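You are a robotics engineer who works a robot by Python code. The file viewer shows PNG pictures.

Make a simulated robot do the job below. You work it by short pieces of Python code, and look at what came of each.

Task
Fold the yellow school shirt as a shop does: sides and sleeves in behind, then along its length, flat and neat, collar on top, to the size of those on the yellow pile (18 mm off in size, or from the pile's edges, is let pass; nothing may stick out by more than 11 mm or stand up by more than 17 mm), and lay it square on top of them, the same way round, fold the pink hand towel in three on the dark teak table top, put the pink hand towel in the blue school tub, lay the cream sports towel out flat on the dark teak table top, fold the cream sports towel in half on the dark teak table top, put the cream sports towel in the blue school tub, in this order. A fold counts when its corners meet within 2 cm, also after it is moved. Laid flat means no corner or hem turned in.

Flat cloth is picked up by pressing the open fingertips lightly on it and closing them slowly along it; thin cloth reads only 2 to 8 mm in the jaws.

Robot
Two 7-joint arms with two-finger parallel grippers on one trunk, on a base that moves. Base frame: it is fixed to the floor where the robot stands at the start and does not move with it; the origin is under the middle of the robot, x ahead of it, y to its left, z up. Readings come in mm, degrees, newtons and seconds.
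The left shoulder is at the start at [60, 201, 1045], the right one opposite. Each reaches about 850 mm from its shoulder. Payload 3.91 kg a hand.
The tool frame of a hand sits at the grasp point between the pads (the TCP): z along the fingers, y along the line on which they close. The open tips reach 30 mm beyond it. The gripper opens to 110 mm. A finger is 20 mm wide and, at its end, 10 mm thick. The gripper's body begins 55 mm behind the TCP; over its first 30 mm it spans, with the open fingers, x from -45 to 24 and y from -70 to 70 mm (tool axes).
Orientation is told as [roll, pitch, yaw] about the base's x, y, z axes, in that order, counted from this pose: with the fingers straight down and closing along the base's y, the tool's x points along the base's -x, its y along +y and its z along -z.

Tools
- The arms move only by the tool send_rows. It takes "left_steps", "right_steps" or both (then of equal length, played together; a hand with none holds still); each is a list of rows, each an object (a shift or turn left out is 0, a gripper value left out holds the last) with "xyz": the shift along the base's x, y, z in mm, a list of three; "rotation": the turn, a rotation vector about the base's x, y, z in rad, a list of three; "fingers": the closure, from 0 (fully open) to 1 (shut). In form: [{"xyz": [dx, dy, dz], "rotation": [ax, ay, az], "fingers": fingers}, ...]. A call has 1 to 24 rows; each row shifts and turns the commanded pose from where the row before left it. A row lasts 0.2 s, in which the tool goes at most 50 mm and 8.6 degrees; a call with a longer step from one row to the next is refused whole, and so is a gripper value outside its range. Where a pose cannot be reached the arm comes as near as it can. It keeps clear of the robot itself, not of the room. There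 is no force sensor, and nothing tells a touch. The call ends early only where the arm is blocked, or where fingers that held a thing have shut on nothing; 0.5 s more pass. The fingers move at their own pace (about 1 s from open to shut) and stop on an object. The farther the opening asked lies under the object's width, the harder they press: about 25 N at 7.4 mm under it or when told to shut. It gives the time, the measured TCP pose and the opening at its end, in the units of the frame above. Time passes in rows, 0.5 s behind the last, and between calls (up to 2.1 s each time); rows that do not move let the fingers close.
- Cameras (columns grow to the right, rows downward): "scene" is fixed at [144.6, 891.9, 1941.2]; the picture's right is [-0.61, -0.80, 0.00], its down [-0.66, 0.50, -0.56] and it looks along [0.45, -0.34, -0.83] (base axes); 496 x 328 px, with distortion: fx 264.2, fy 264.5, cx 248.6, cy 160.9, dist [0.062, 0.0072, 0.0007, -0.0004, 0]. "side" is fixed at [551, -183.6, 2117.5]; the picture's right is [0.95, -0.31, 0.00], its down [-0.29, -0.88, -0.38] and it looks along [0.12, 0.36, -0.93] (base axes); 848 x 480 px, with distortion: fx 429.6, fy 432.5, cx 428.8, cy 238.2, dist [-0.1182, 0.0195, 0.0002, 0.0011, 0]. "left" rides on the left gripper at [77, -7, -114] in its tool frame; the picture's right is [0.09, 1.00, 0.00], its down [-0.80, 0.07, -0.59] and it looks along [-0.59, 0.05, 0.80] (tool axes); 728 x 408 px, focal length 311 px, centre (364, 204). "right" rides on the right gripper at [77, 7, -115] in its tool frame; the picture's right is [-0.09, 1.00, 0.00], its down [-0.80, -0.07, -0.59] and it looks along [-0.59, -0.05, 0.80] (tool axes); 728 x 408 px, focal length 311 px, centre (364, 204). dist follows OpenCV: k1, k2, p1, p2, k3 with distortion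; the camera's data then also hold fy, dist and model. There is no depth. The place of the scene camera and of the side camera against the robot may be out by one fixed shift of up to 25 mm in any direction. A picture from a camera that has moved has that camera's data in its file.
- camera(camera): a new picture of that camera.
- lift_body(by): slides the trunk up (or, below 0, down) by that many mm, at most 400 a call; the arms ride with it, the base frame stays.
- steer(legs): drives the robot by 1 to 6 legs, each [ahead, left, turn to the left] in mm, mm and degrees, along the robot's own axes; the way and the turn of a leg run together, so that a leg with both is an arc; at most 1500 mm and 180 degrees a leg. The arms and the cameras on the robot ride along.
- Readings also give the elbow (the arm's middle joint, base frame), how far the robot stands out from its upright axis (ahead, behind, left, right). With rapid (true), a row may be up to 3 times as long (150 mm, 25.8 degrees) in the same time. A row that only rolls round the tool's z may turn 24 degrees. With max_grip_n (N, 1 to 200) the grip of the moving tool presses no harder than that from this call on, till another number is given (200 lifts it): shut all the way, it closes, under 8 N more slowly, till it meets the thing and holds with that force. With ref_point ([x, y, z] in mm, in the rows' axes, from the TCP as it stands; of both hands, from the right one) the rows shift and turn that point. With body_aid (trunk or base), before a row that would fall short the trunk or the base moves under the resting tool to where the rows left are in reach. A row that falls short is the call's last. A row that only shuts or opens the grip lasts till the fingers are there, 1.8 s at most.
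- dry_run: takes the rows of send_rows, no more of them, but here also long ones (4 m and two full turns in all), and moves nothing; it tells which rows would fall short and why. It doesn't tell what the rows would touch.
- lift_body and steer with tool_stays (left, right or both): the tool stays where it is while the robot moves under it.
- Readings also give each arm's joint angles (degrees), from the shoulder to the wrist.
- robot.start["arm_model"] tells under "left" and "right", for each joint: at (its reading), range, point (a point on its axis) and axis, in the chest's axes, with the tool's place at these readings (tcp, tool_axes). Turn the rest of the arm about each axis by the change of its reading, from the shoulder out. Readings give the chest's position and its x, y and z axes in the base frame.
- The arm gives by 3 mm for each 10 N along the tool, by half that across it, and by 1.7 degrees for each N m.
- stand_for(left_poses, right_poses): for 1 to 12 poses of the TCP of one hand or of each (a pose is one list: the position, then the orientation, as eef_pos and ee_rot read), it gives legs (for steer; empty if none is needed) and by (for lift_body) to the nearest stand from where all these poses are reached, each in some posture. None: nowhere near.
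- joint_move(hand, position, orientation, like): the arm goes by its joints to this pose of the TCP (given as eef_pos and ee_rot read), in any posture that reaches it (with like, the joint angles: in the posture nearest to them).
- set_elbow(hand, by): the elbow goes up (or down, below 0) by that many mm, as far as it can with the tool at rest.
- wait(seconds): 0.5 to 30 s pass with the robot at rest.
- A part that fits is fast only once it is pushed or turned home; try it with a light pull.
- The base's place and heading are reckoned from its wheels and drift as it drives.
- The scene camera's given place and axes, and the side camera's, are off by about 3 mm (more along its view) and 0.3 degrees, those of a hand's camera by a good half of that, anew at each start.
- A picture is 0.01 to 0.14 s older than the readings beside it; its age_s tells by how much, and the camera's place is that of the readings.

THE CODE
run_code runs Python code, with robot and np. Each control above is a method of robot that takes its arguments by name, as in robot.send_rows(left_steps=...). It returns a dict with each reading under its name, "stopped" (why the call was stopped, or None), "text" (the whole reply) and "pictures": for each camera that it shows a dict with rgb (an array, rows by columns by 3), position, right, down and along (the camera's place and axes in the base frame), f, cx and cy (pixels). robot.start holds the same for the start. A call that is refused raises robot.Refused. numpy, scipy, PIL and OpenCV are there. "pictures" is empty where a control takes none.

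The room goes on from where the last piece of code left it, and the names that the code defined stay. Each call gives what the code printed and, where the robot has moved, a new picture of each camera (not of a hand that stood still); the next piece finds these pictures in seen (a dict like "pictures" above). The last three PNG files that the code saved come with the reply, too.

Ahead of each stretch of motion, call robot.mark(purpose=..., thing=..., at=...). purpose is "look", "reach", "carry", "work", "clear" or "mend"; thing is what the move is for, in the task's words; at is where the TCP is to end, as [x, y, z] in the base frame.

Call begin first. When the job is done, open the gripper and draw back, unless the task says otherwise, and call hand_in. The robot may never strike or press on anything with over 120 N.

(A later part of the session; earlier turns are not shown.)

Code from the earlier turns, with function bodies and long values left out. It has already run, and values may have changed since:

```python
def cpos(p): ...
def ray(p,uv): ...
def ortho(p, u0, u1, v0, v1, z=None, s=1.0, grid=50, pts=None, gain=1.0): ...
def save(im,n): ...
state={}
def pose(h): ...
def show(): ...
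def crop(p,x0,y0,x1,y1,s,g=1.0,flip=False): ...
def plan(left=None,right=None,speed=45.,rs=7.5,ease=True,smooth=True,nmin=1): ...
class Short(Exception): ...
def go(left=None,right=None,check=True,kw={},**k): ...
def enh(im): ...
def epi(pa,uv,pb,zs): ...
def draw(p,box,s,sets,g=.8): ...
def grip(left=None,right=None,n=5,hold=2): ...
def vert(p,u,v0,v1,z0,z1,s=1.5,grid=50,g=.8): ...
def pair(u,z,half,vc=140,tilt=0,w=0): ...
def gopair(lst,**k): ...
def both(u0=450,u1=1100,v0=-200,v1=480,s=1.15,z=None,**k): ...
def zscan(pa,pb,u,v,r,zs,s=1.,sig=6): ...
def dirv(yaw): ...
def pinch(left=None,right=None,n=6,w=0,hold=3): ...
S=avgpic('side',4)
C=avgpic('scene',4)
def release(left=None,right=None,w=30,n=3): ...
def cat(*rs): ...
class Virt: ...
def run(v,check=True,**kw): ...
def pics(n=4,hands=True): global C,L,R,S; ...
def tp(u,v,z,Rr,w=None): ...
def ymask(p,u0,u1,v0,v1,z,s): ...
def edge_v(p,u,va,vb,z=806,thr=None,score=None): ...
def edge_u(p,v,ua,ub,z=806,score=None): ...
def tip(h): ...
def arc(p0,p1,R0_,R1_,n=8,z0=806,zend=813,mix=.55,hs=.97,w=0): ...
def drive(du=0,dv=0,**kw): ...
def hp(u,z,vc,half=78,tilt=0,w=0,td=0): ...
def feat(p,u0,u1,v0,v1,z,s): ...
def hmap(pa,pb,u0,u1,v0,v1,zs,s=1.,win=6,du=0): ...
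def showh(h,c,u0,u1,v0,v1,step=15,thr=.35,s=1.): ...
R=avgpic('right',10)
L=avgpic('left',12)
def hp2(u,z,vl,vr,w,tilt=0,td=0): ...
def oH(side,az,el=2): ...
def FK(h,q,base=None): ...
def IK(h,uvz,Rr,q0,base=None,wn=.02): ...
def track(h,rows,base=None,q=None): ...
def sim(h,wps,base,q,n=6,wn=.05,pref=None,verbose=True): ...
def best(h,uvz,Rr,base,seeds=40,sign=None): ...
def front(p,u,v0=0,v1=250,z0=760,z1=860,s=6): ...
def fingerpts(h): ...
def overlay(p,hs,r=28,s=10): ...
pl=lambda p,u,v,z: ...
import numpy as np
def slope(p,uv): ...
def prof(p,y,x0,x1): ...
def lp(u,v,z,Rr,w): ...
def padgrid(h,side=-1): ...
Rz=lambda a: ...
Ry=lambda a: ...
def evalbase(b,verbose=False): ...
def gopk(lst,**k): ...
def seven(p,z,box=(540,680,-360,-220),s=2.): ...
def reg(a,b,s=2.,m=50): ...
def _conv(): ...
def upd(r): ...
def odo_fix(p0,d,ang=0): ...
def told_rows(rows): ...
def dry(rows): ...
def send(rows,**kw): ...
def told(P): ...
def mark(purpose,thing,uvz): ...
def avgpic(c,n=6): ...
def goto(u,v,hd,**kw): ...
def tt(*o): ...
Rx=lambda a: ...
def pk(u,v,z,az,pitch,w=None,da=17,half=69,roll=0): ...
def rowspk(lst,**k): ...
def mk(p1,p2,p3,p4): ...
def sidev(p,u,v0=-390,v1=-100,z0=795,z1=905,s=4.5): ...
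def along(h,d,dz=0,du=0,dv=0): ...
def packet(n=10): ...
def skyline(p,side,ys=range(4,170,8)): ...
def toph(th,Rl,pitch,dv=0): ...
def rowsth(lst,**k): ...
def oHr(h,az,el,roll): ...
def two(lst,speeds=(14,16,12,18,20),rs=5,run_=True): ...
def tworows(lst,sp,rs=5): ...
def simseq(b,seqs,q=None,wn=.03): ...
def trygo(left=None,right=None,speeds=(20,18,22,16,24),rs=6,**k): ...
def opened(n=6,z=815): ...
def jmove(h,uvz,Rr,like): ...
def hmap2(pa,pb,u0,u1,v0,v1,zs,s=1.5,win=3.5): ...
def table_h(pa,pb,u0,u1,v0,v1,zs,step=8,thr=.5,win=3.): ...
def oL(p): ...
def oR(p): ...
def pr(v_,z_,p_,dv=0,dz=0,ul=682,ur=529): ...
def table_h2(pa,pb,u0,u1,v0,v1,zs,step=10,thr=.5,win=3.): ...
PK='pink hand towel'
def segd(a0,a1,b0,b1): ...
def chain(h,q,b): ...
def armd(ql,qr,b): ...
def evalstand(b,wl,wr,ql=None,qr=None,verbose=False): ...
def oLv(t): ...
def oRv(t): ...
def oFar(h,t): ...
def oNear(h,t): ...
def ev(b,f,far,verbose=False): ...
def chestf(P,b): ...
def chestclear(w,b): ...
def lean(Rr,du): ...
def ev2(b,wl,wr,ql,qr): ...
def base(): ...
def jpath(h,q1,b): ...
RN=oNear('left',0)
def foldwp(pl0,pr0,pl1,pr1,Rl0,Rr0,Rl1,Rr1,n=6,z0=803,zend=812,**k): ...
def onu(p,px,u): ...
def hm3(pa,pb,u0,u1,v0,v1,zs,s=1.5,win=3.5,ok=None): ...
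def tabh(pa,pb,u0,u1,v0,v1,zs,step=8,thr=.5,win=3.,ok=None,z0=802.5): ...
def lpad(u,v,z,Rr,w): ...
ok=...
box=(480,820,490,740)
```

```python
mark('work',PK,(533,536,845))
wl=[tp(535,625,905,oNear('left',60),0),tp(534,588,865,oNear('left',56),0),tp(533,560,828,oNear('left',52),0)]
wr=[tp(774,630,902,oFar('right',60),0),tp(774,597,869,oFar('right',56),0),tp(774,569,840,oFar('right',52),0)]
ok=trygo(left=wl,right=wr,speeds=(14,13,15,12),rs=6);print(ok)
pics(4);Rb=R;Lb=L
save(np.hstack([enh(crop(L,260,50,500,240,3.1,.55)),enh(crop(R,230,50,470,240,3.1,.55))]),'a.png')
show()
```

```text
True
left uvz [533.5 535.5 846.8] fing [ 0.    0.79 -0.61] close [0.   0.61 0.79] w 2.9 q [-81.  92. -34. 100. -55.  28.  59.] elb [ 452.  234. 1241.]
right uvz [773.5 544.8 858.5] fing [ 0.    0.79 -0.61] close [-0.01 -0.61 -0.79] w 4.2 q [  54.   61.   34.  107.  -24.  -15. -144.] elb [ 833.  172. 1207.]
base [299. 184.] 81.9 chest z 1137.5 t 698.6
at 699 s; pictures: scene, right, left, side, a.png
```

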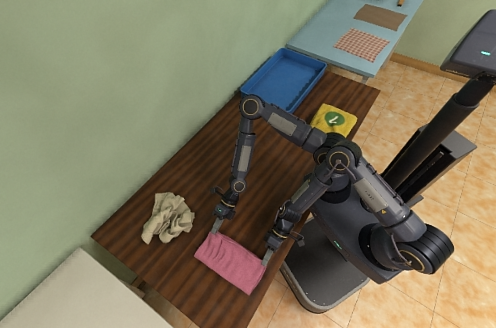

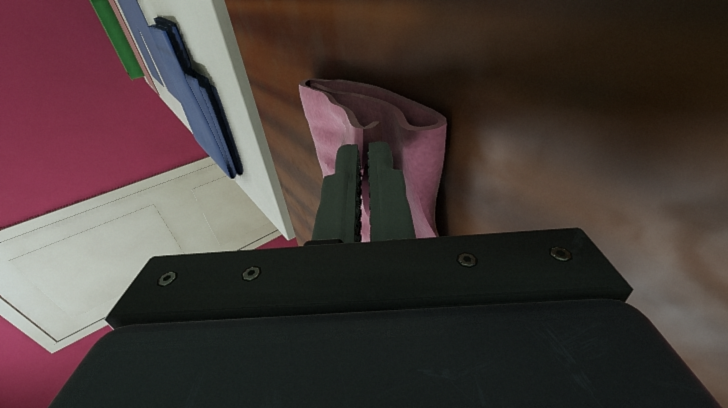

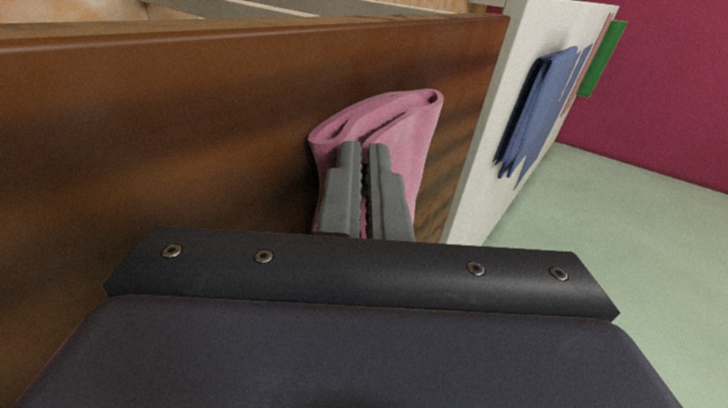

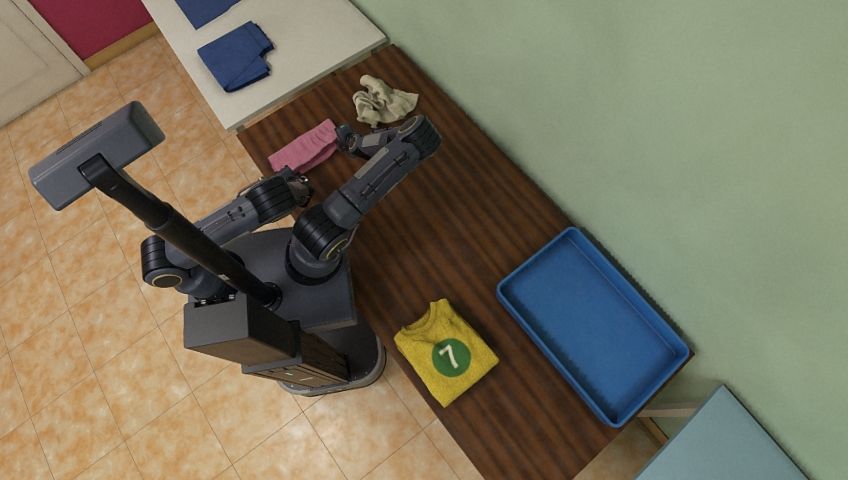

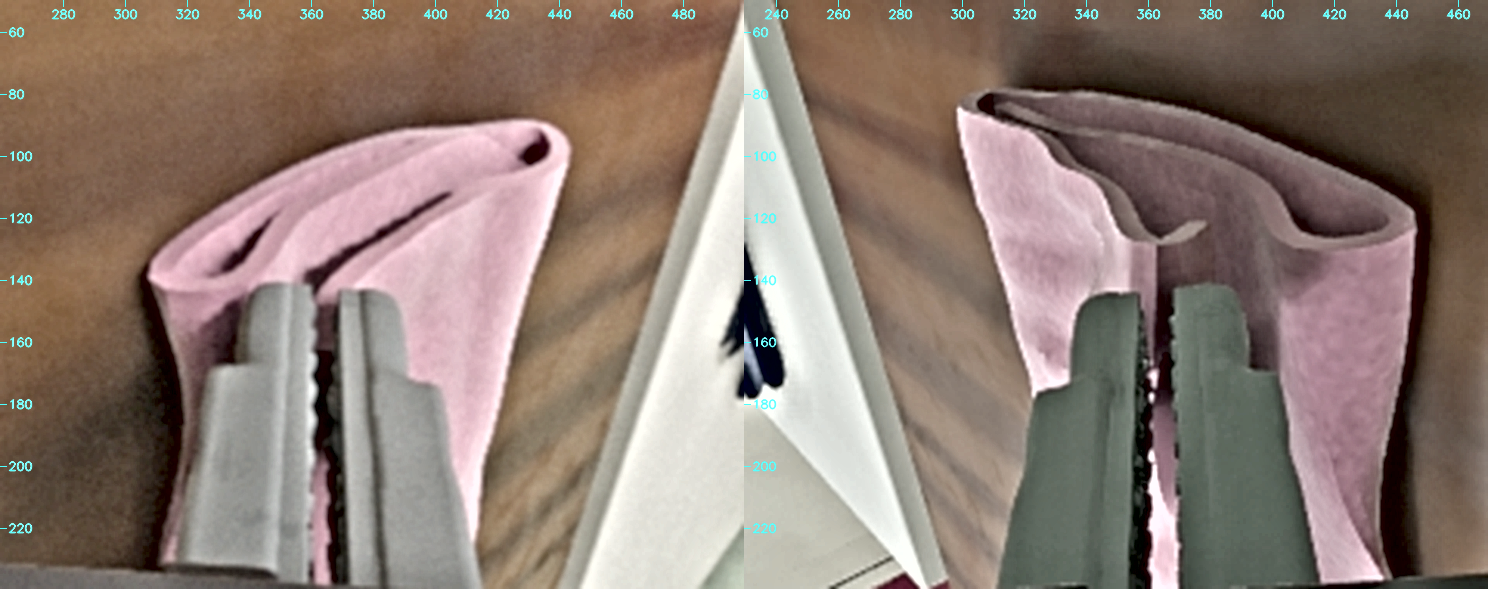

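```python
mark('clear',PK,(535,500,856))
with Virt() as v:
    v.add(plan(left=[tp(533,559,827,oNear('left',52),0)],right=[tp(774,564,837,oFar('right',52),0)],speed=6))
    v.add(release(left=(0,2.5,3),right=(0,2.5,3),w=18,n=3))
    v.add(plan(left=[tp(534,545,833,oNear('left',48),22),tp(536,528,838,oNear('left',38),34)],right=[tp(774,548,838,oFar('right',48),22),tp(774,528,838,oFar('right',38),34)],speed=10,rs=5))
run(v)
show();pics(8)
save(np.hstack([enh(crop(L,290,50,530,240,3.1,.55)),enh(crop(R,200,50,440,240,3.1,.55))]),'a.png')
box=(480,820,490,740)
save(np.hstack([enh(ortho(S,*box,z=815,s=2.5,grid=20)),enh(ortho(C,*box,z=815,s=2.5,grid=20))]),'c.png')
```

```text
left uvz [536.5 508.9 862.8] fing [ 0.    0.62 -0.79] close [0.   0.79 0.62] w 34.8 q [-73.  79. -26. 103. -53.  27.  47.] elb [ 436.  292. 1308.]
right uvz [773.7 509.1 862.3] fing [ 0.    0.61 -0.79] close [-0.   -0.79 -0.61] w 34.2 q [  41.   50.   19.  110.  -14.   -7. -141.] elb [ 801.  213. 1286.]
base [299. 184.] 81.9 chest z 1137.5 t 701.5
at 702 s; pictures: scene, right, left, side, a.png, c.png
```

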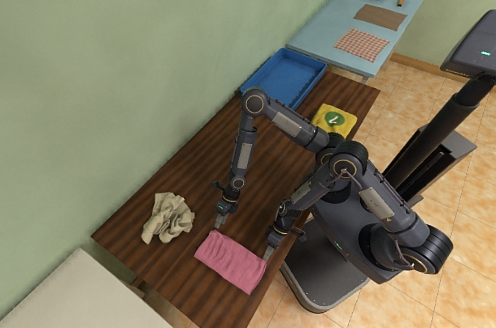

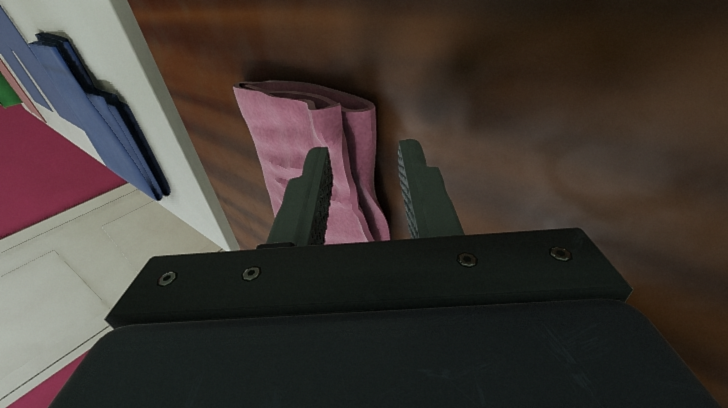

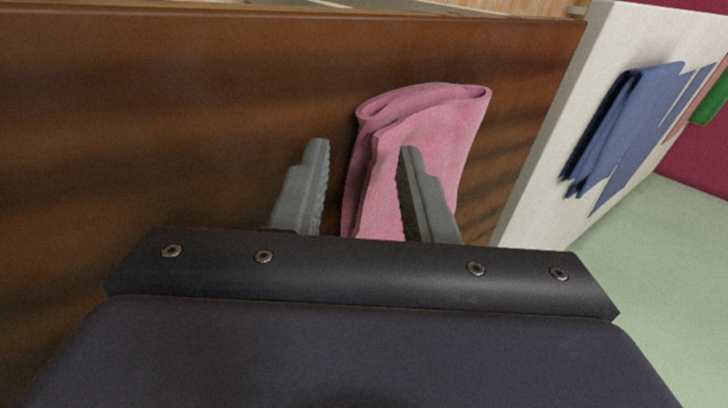

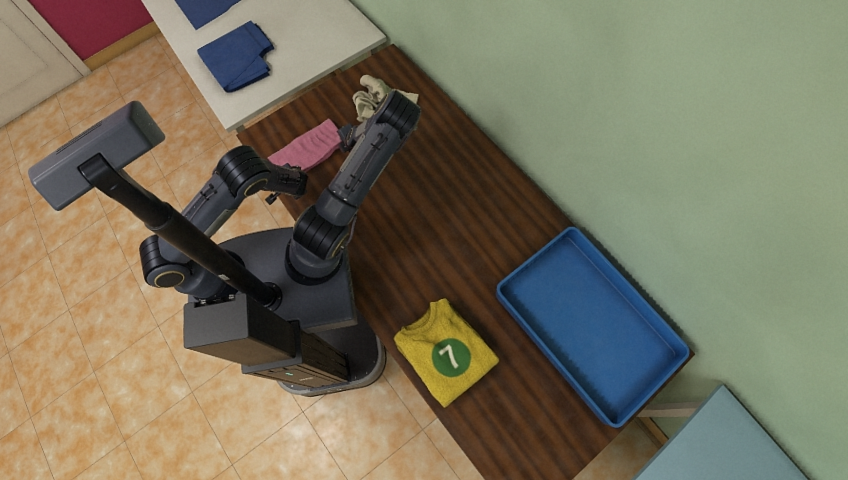

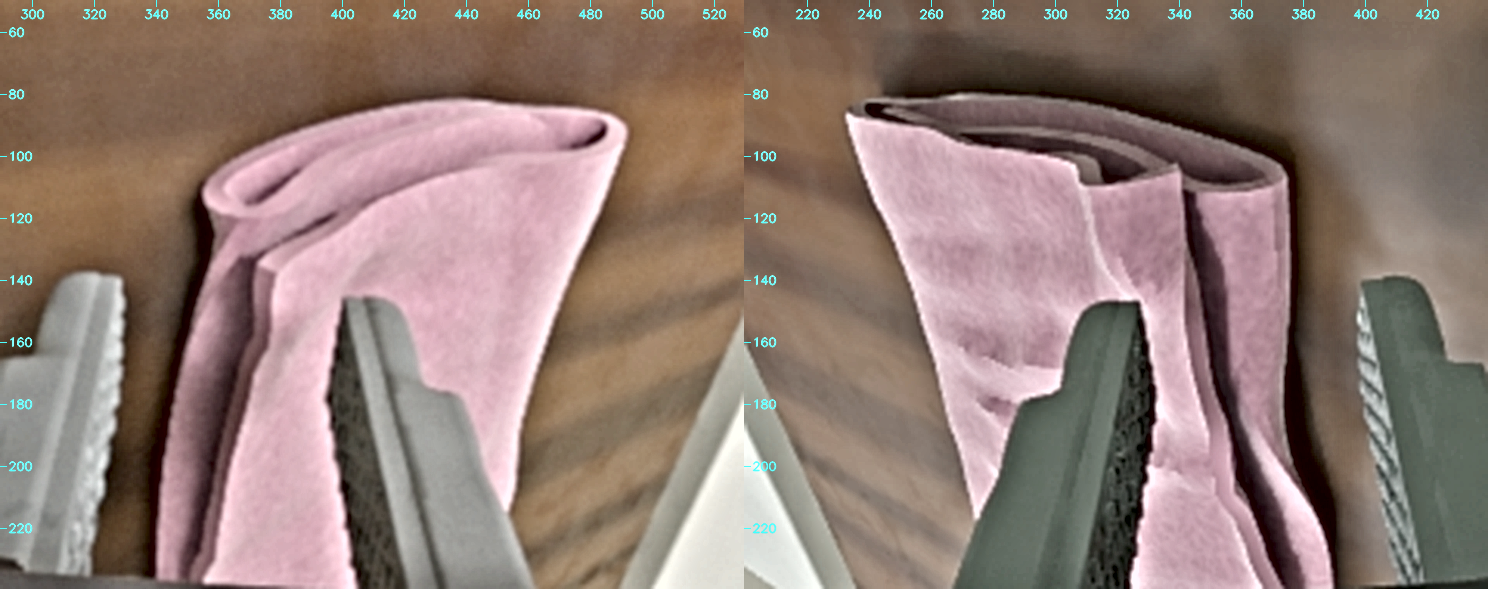

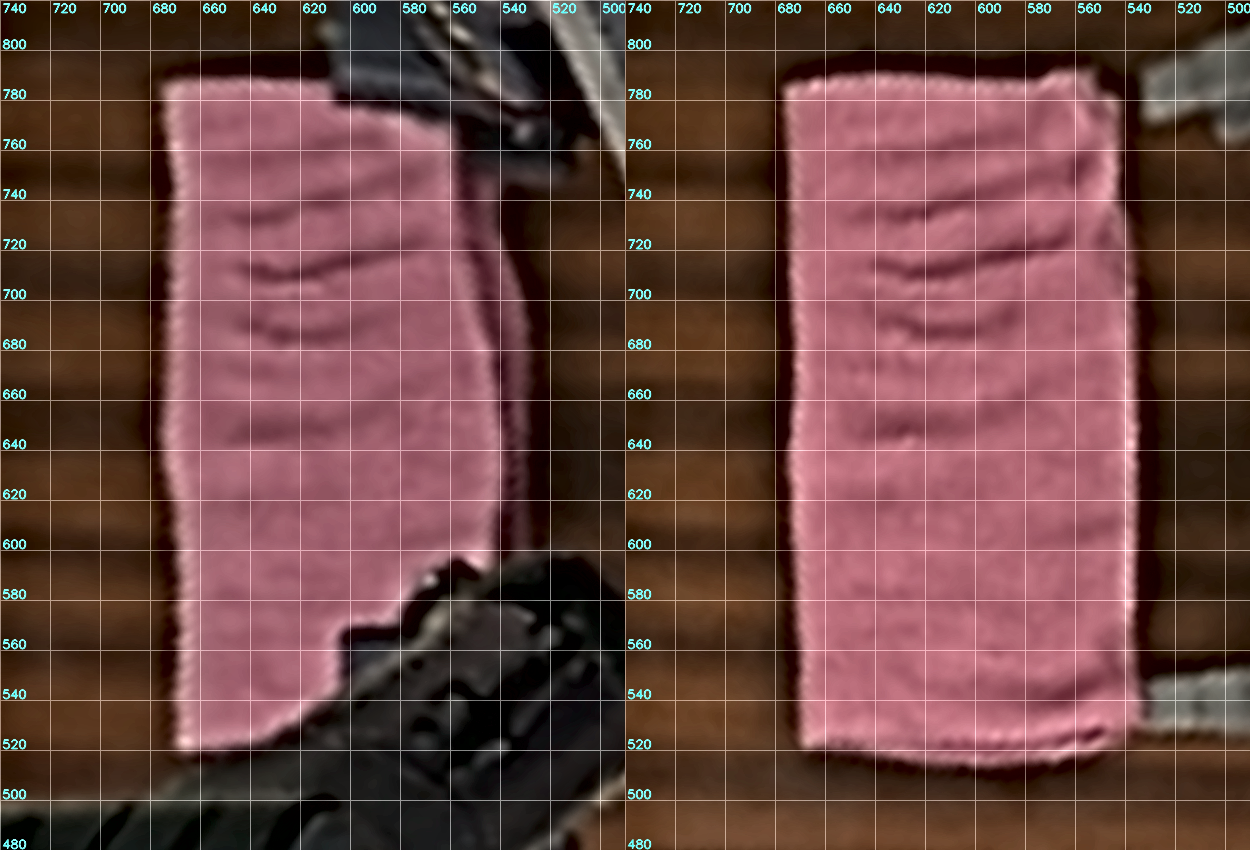

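```python
Ra=R;La=L
mark('reach',PK,(540,548,872))
ok=trygo(left=[tp(540,553,843,oNear('left',10),44)],right=[tp(772,560,845,oFar('right',10),48)],speeds=(14,13,12),rs=6);print(ok)
show();pics(8)
save(np.vstack([enh(crop(Ra,170,70,420,155,5.8,.55)),enh(crop(R,170,70,420,155,5.8,.55))]),'a.png')
save(np.vstack([enh(crop(La,320,70,560,165,6,.55)),enh(crop(L,320,70,560,165,6,.55))]),'b.png')
```

```text
True
left uvz [540.8 546.9 873.1] fing [-0.    0.17 -0.98] close [0.   0.98 0.17] w 42.9 q [-37.  65.  -3.  96. -43.  34.  10.] elb [ 368.  493. 1336.]
right uvz [771.7 553.9 874.6] fing [ 0.    0.17 -0.98] close [-0.01 -0.98 -0.17] w 48.2 q [   0.   52.  -15.   90.   -5.   27. -123.] elb [ 691.  351. 1331.]
base [299. 184.] 81.9 chest z 1137.5 t 703.2
at 703 s; pictures: scene, right, left, side, a.png, b.png
```

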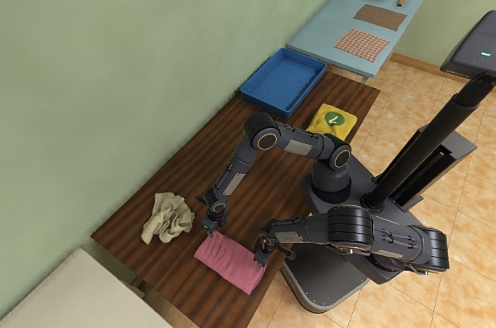

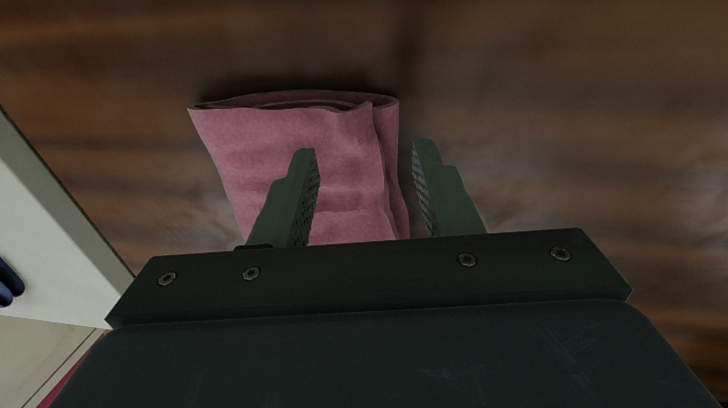

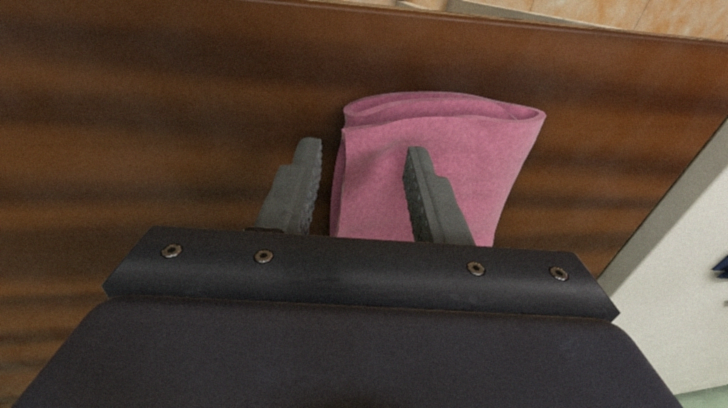

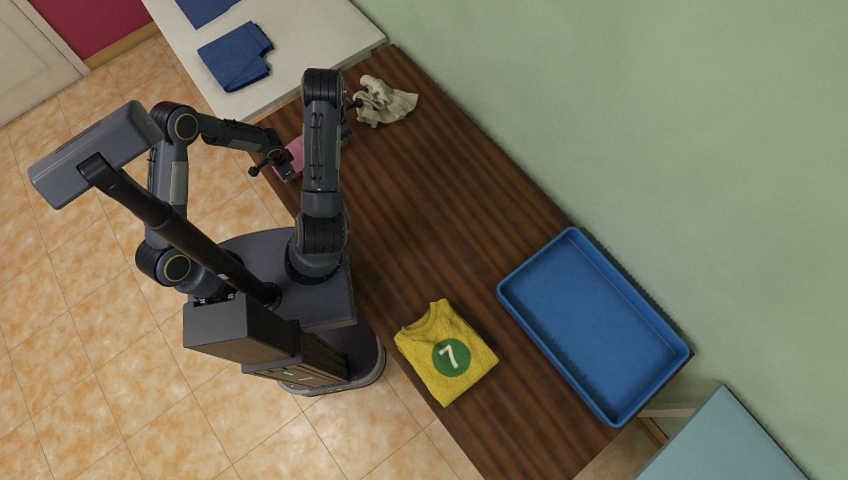

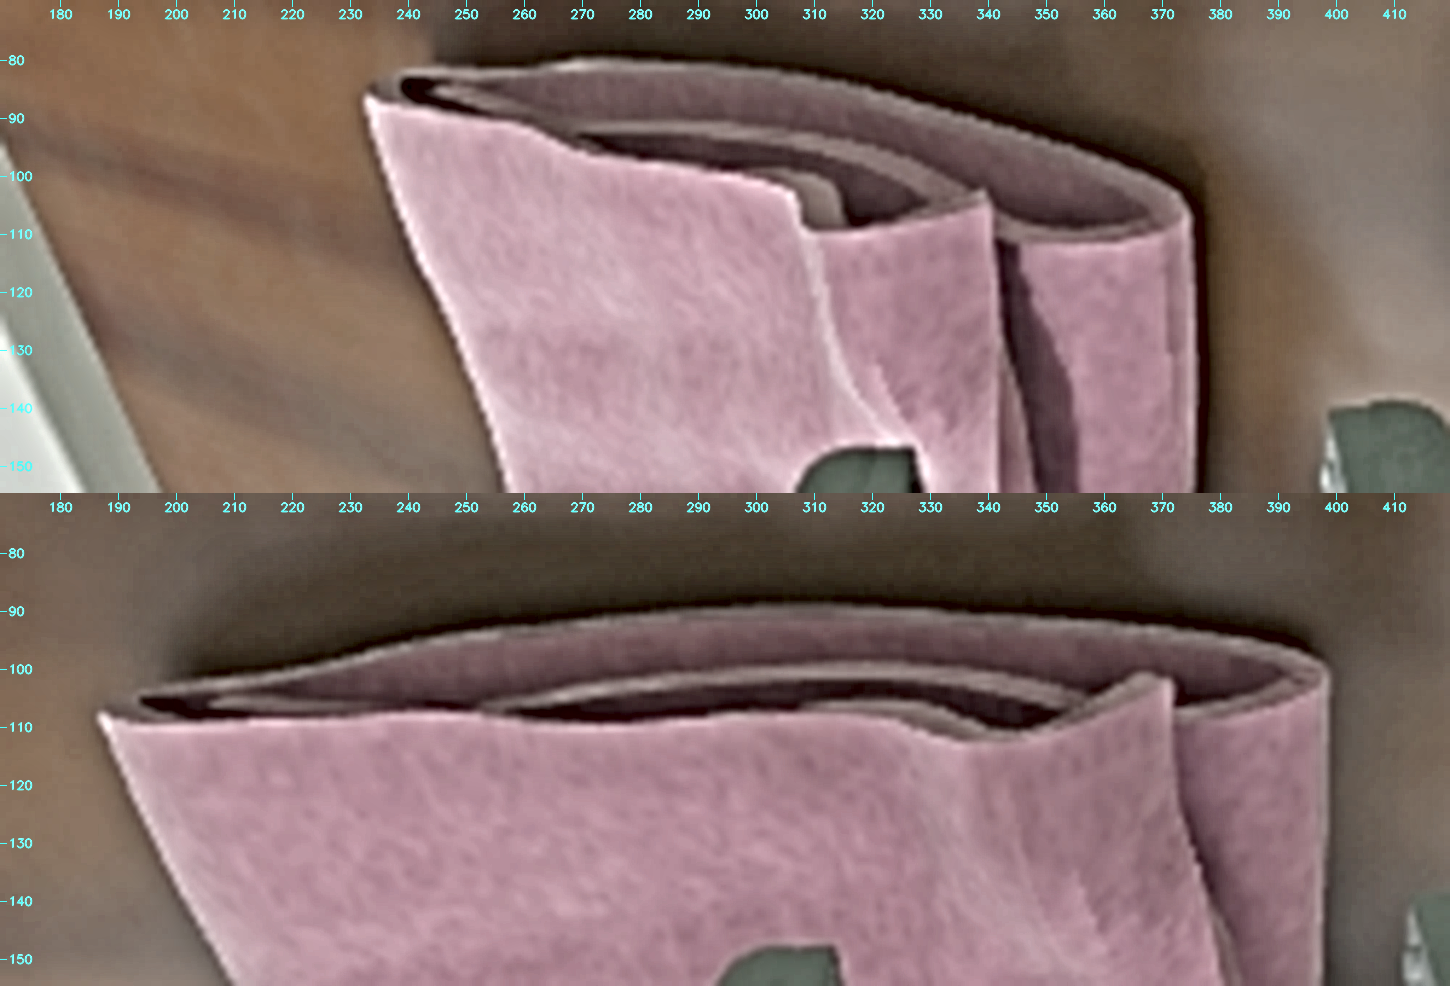

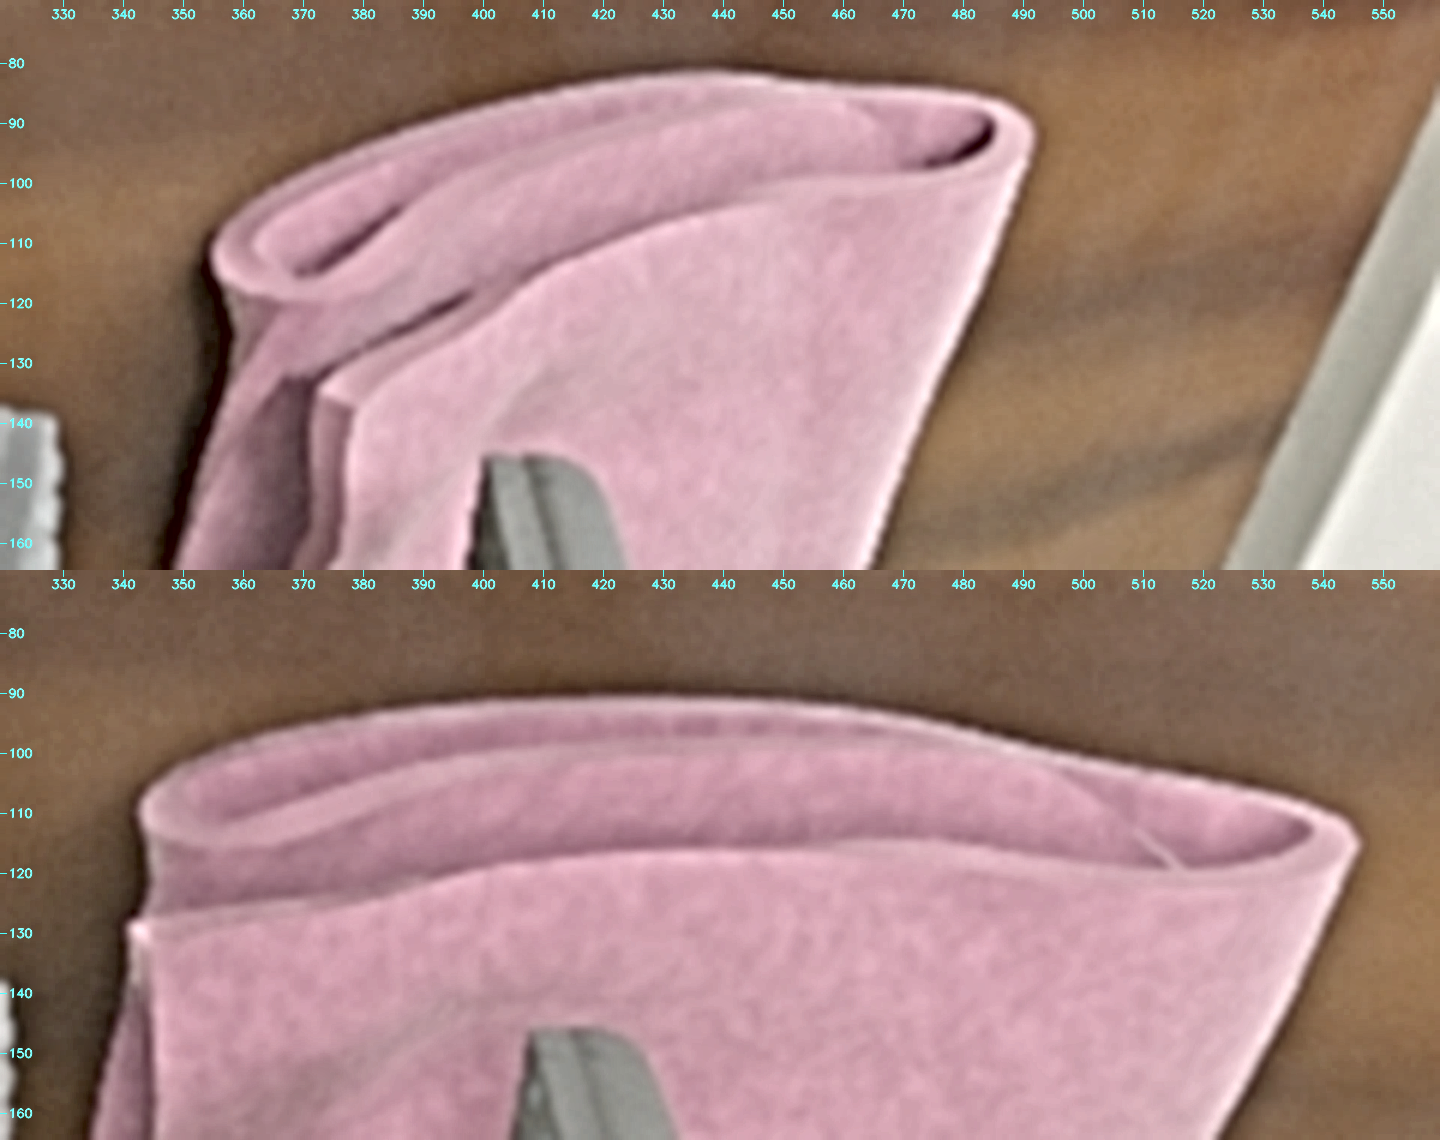

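```python
print('far')
for nm,a,b_ in(('apex top',(232.5,86),(186.5,107.5)),('apex in',(239,84.5),(194,105.5)),('inner tip',(245,85),(206,105.5)),('corner',(340.5,104.5),(371.5,102.5)),('fold1',(374.5,106),(398.5,101)),('crease',(309,109),(340,112.5))):
    print(nm,tt((Ra,a),(R,b_)))
print('near')
for nm,a,b_ in(('apex',(492,92),(546,115)),('apex in',(485,91.5),(538,112.5)),('inner edge',(466,93),(512,116)),('fold1',(355,112),(342.5,109)),('fold1 in',(362,111),(350,108)),('corner top',(379,137),(345,129.5)),('corner bot',(372.5,134.5),(341,128))):
    print(nm,tt((La,a),(L,b_)))
tabh(La,L,515,620,524,690,list(np.arange(800,850,1.)),z0=800,win=4)
tabh(Ra,R,690,800,530,690,list(np.arange(800,850,1.)),z0=800,win=4)
```

```text
far
apex top (array([790.1, 677. , 814.3]), [1.1, 1.1])
apex in (array([789.9, 674.9, 809.5]), [0.8, 0.8])
inner tip (array([790.1, 666.1, 809.8]), [0.5, 0.5])
corner (array([791.8, 556.9, 819. ]), [0.1, 0.1])
fold1 (array([787.6, 543.6, 804.6]), [0.2, 0.2])
crease (array([790.7, 572.3, 829.8]), [0.2, 0.2])
near
apex (array([525.3, 672.5, 816.3]), [0.7, 0.7])
apex in (array([525.7, 670. , 811.6]), [0.9, 0.9])
inner edge (array([530.3, 659.9, 801.7]), [0.7, 0.7])
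fold1 (array([526.5, 544.3, 806. ]), [1.0, 1.0])
fold1 in (array([525.7, 548.4, 807.4]), [0.6, 0.6])
corner top (array([530.1, 542.4, 831.1]), [0.5, 0.5])
corner bot (array([530.4, 540.9, 827.4]), [0.1, 0.1])
     686  678  670  662  654  646  638  630  622  614  606  598  590  582  574  566  558  550  542  534  526
616    .    6    9   12   15   30    .    .    .    .    .    2    4   25   15   16   19   19    4    .    .
608    .    6   10   11   14   17    .    .    .    .    .    0    1    .   33    .   30   23    5    .    .
600    .    6   10   12    .   17   17    .    .    .    .    .    0    4    .   40   20   22   34    .    .
592    .    6   11   12   14   16   17   35    .    .    .    .    0    2    .    7   21   22   22    .    .
584    .    .   11   13    .   17   17    2    .    .    .    .    3    3    .    5   21   22    7    .    .
576    .    .   11   13    .   17   18    0    3    .    .    .    0    4    .   28    .   23    7    .    .
568    .    .   12   13    .   19   19   20    4    6    .    .    0    5   18    .   36   24    8    .    .
560    .    .   13   14    .    .   20   19   19    7   12    .    0    5   18   26    0    0   16    .    .
552    .    .   14   15    .   21   21   19   19   19   49   32    .    .   18    .    0    2   35    .    .
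544    .    .   15   16    .   21   22   20   19   19    .    .    .    .   38   47   18    4   36    .    .
536    .    .   16   17   15    5   21   20   19   20   20   20   20   21   23   24   26   30   32    .    .
528    .    .    0    1    7    9   10   14   18   18   18   20   20   21   23   24   25    6   33    .    .
520    .    .    .    .   16   11   10   11    8   12    0    0    0   22   19   22    9   27    .    .    .
     686  678  670  662  654  646  638  630  622  614  606  598  590  582  574  566  558  550  542  534
796    .    .    .    .    .    .   34   33   37   37   37   37   38   38    .    .   42    .   38    .
788    .    .   16   15   19   23   22   23   24   24   25   27   24   24   26   20   19   19    .    .
780    0    2   16   14    9   22   22   22   22   22   21   21   23   14   17   20   19    3    .    .
772    .    .   17   18    .   22   22   21   21    8    .    .    .   46   28   30    .    3    .    .
764    .    .   17   16   19   21   20   20   21    .   43    .    .   23   23   26    .   20    .    .
756    .    .   15   16    0   21   21   20   21   25    .   10   26   48   49    .    8    6    .    .
748    .    .   15   16    .   20   20   20   18    .    .    .   33    .    .    .    9   30    .    .
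740    .    .   14   15   18   20    .    6    .    .    .    .    .    .    .   27   19    .   35    .
732    .    .   14    .    .   22    .    .    .    .    .    .    .    .    .   30   18   23   34    .
724    .   10   14   17   18   20    .    .    .    .    .    .    .    .    .   30    0    .   18    .
716    .   10   13    .    .    .    .    .    .    .    .    .    .    .    .    5   17    .   16    .
708    .   10   16    .   26    .    .    .    .    .    .    .    .   16    .   40   16    .   15    .
700    .   12    .    .    .    .    .    .    .    .    .    .    .    .   33   20   14   16   14    .
692    .   12    .    .    .    .    .    .    .    .    .    .    .    .    .   20   13   14   12    .
at 703 s; pictures: none, as the robot has not moved
```

```python
mark('work',PK,(535,522,839))
with Virt() as v:
    v.add(plan(left=[tp(535,523,842,RN,43),tp(535,522,809,RN,43)],speed=13,smooth=False))
    v.add({'left':[{'xyz':[0,0,0]}]*3})
    v.add(plan(left=[tp(535,522,838,RN,43),tp(540,548,843,oNear('left',10),43)],speed=15))
run(v)
Lb=L;show();pics(8)
save(np.vstack([enh(crop(Lb,320,70,560,165,6,.55)),enh(crop(L,320,70,560,165,6,.55))]),'b.png')
```

```text
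left uvz [540.3 542.5 873.2] fing [ 0.    0.17 -0.99] close [0.   0.99 0.17] w 42.9 q [-38.  65.  -4.  97. -42.  33.  10.] elb [ 368.  489. 1338.]
right uvz [771.8 554.  874.5] fing [ 0.    0.17 -0.98] close [-0.01 -0.98 -0.17] w 48.2 q [   0.   52.  -15.   90.   -5.   27. -123.] elb [ 691.  351. 1331.]
base [299. 184.] 81.9 chest z 1137.5 t 706.5
at 707 s; pictures: scene, left, side, b.png
```

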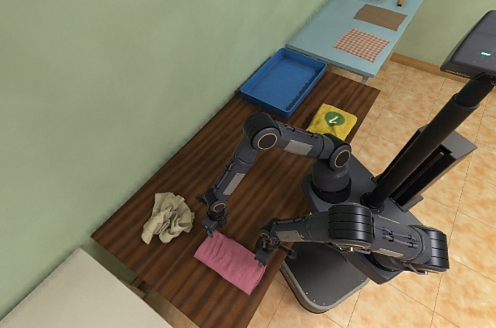

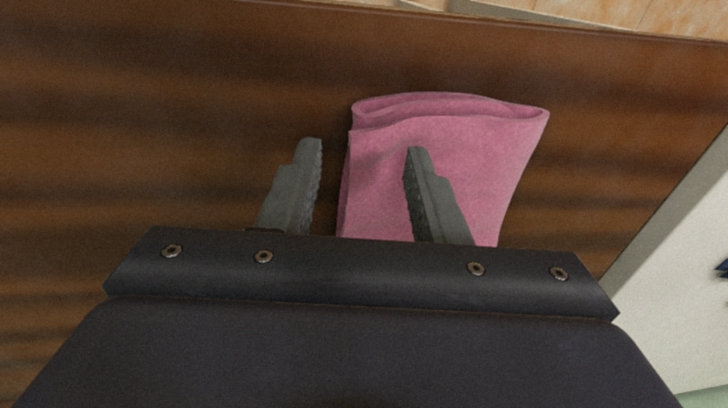

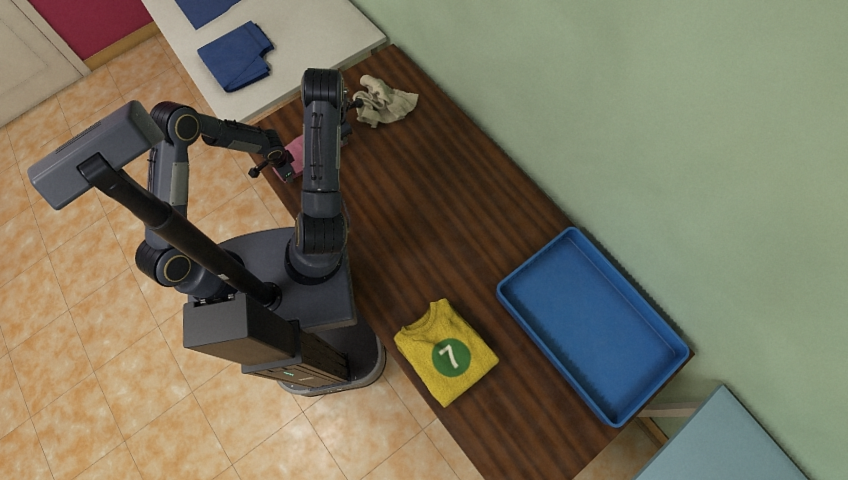

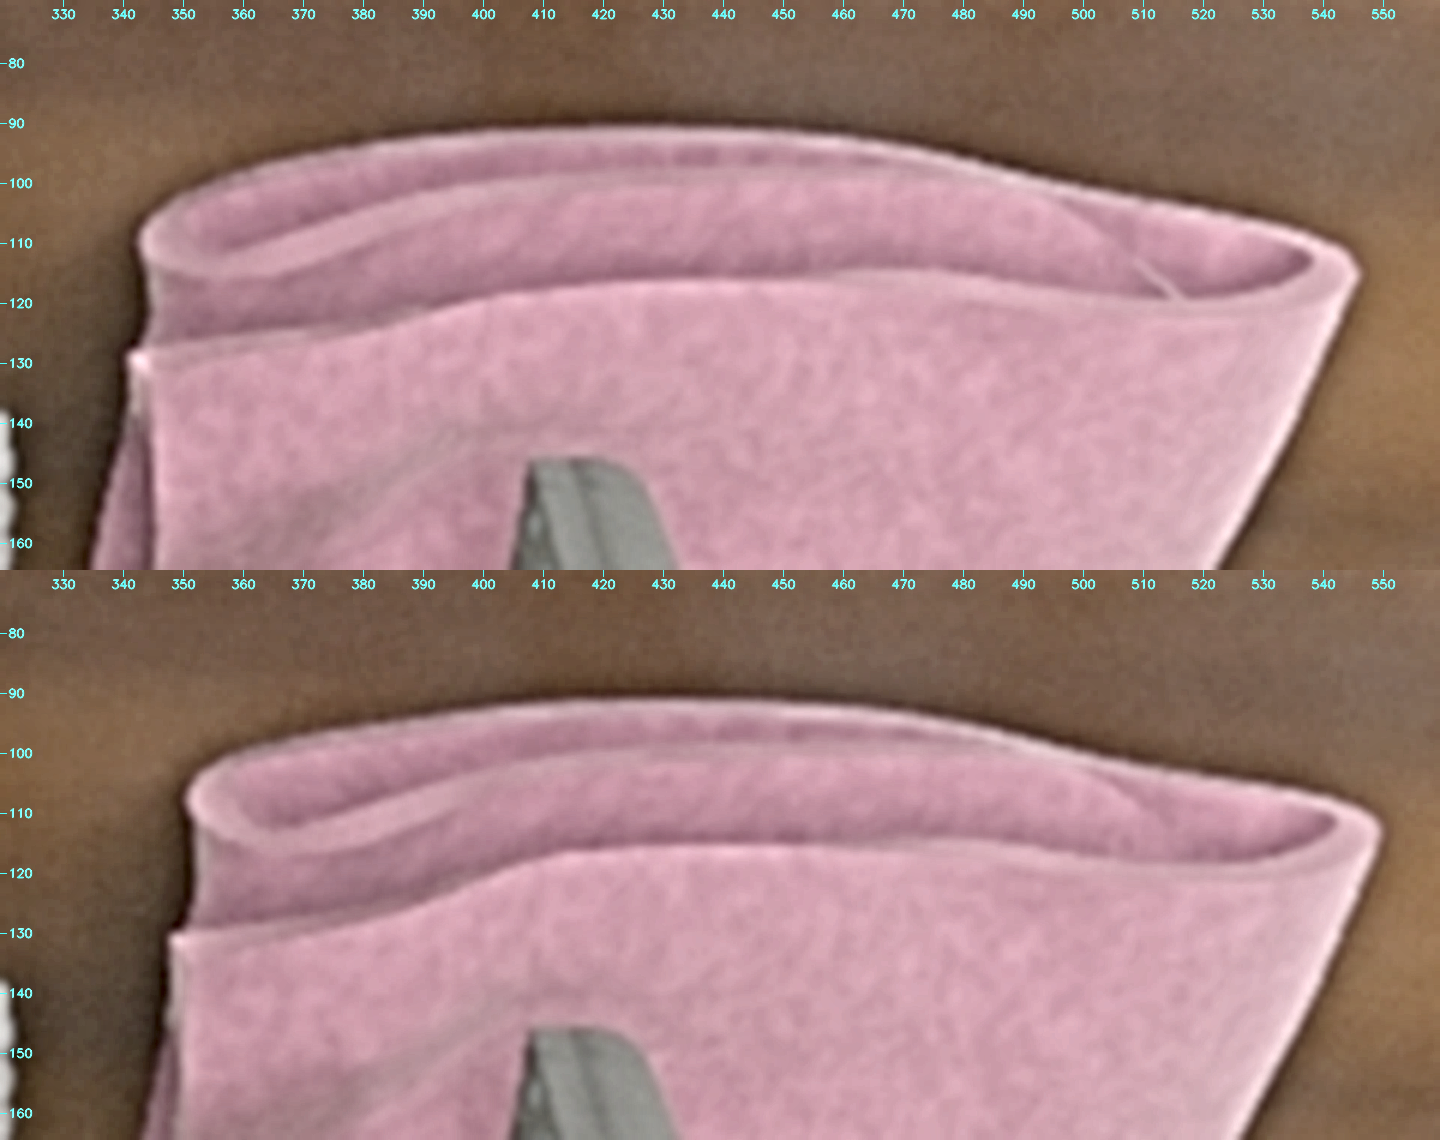

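```python
Rl=oNear('left',7);Rr_=oFar('right',7)
mark('reach',PK,(541,566,838))
go(left=[lp(541,533,825,Rl,44),lp(541,533,803.8,Rl,44)],right=[lp(770,535,825,Rr_,50),lp(770,535,803.8,Rr_,50)],speed=13)
pinch(left=(0,16,2),right=(0,19,2),n=8)
print(state['left_grip_width'],state['right_grip_width'])
mark('carry',PK,(541,590,875))
go(left=[tp(542,588,845,oNear('left',5),0)],right=[tp(769,595,845,oFar('right',5),0)],speed=13)
show();pics(4)
save(np.hstack([enh(crop(L,290,50,530,240,3.1,.55)),enh(crop(R,200,50,440,240,3.1,.55))]),'a.png')
```

```text
8.6 8.7
left uvz [542.6 585.1 875.2] fing [ 0.    0.09 -1.  ] close [-0.    1.    0.09] w 7.5 q [-27.  65.   2.  90. -39.  39.  -2.] elb [ 343.  537. 1321.]
right uvz [768.4 592.  875.5] fing [ 0.    0.08 -1.  ] close [-0.01 -1.   -0.08] w 8.5 q [  -4.   59.  -18.   78.   -4.   38. -119.] elb [ 672.  384. 1311.]
base [299. 184.] 81.9 chest z 1137.6 t 712.0
at 712 s; pictures: scene, right, left, side, a.png
```

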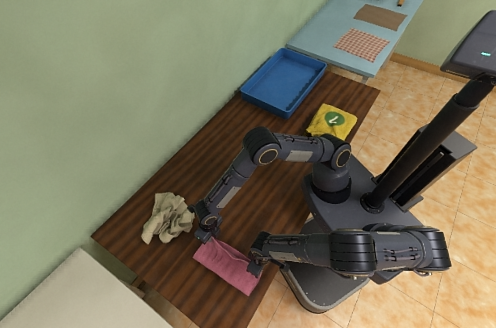

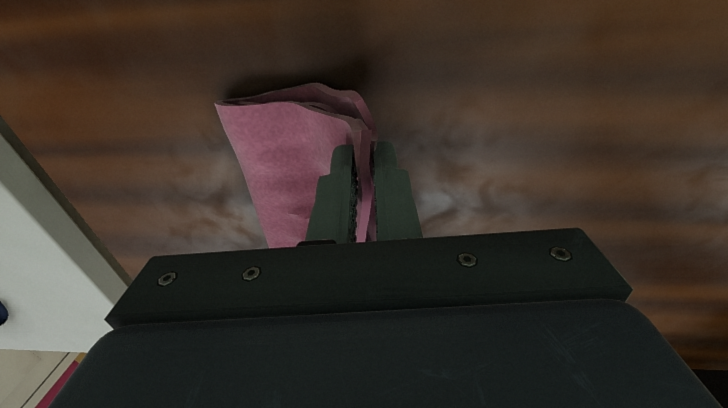

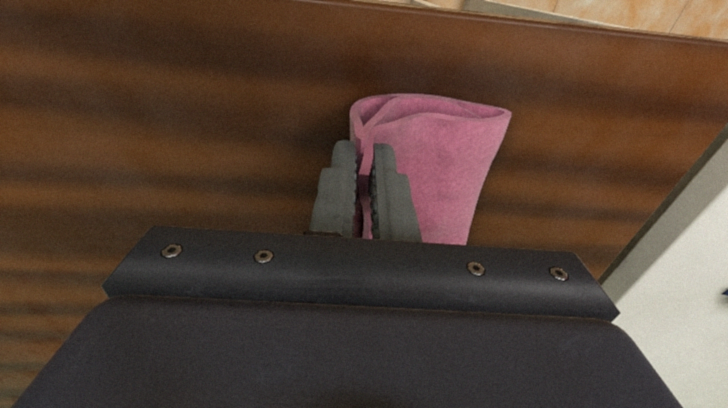

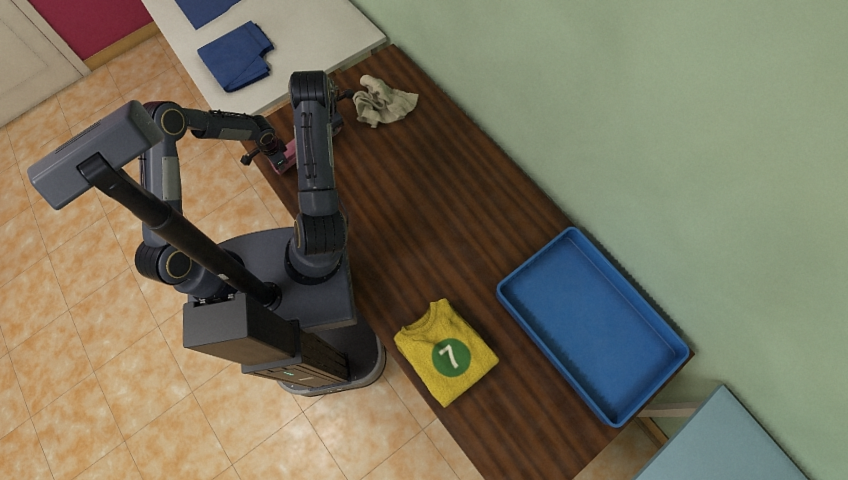

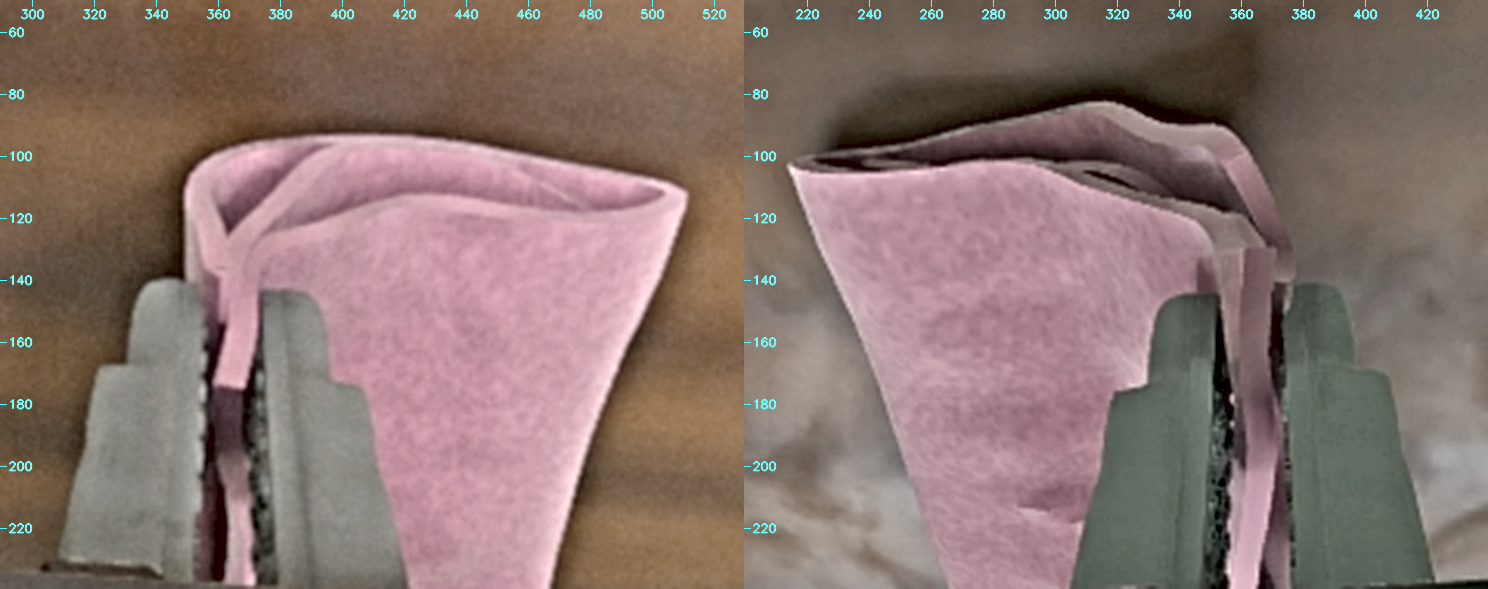

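```python
save(np.hstack([enh(crop(L,335,80,425,200,8,.55)),enh(crop(R,300,70,390,190,8,.55))]),'a.png')
def toolpt(p,px,h,x):
    c=cpos(p);v=ray(p,px)[0];P,Rr=pose(h);cl=Rr.T@(c-P);vl=Rr.T@v;return (cl+vl*(x-cl[0])/vl[0]).round(1)
for nm,px in(('corner',(364,174)),('fold apex',(360,137)),('top at tips',(371,128)),('bottom belly',(352,110)),('mid low',(392,98))):
    print(nm,[toolpt(L,px,'left',x) for x in(10,13,16)])
for nm,px in(('corner',(364,130)),('fold apex',(374,138)),('belly',(355,92))):
    print(nm,[toolpt(R,px,'right',x) for x in(15,19,23)])
```

```text
corner [array([10. , -1.5, -1.3]), array([13. , -1.8, -6.3]), array([ 16. ,  -2.1, -11.3])]
fold apex [array([10. , -3.6, 35.4]), array([13. , -3.8, 28.8]), array([16. , -3.9, 22.1])]
top at tips [array([10. ,  2.4, 48.4]), array([13. ,  1.9, 41.2]), array([16. ,  1.5, 33.9])]
bottom belly [array([10. , -8.9, 73.9]), array([13. , -8.9, 65.5]), array([16. , -8.8, 57.2])]
mid low [array([ 10. ,  18.2, 104.6]), array([13. , 17. , 94.8]), array([16. , 15.9, 85.1])]
corner [array([15. ,  1.7, 31.4]), array([19. ,  2. , 22.1]), array([23. ,  2.3, 12.7])]
fold apex [array([15. ,  6.3, 21.3]), array([19. ,  6.4, 12.6]), array([23. ,  6.4,  3.9])]
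belly [array([15. , -4.3, 94.3]), array([19. , -3.5, 80.9]), array([23. , -2.8, 67.5])]
at 712 s; pictures: a.png
```

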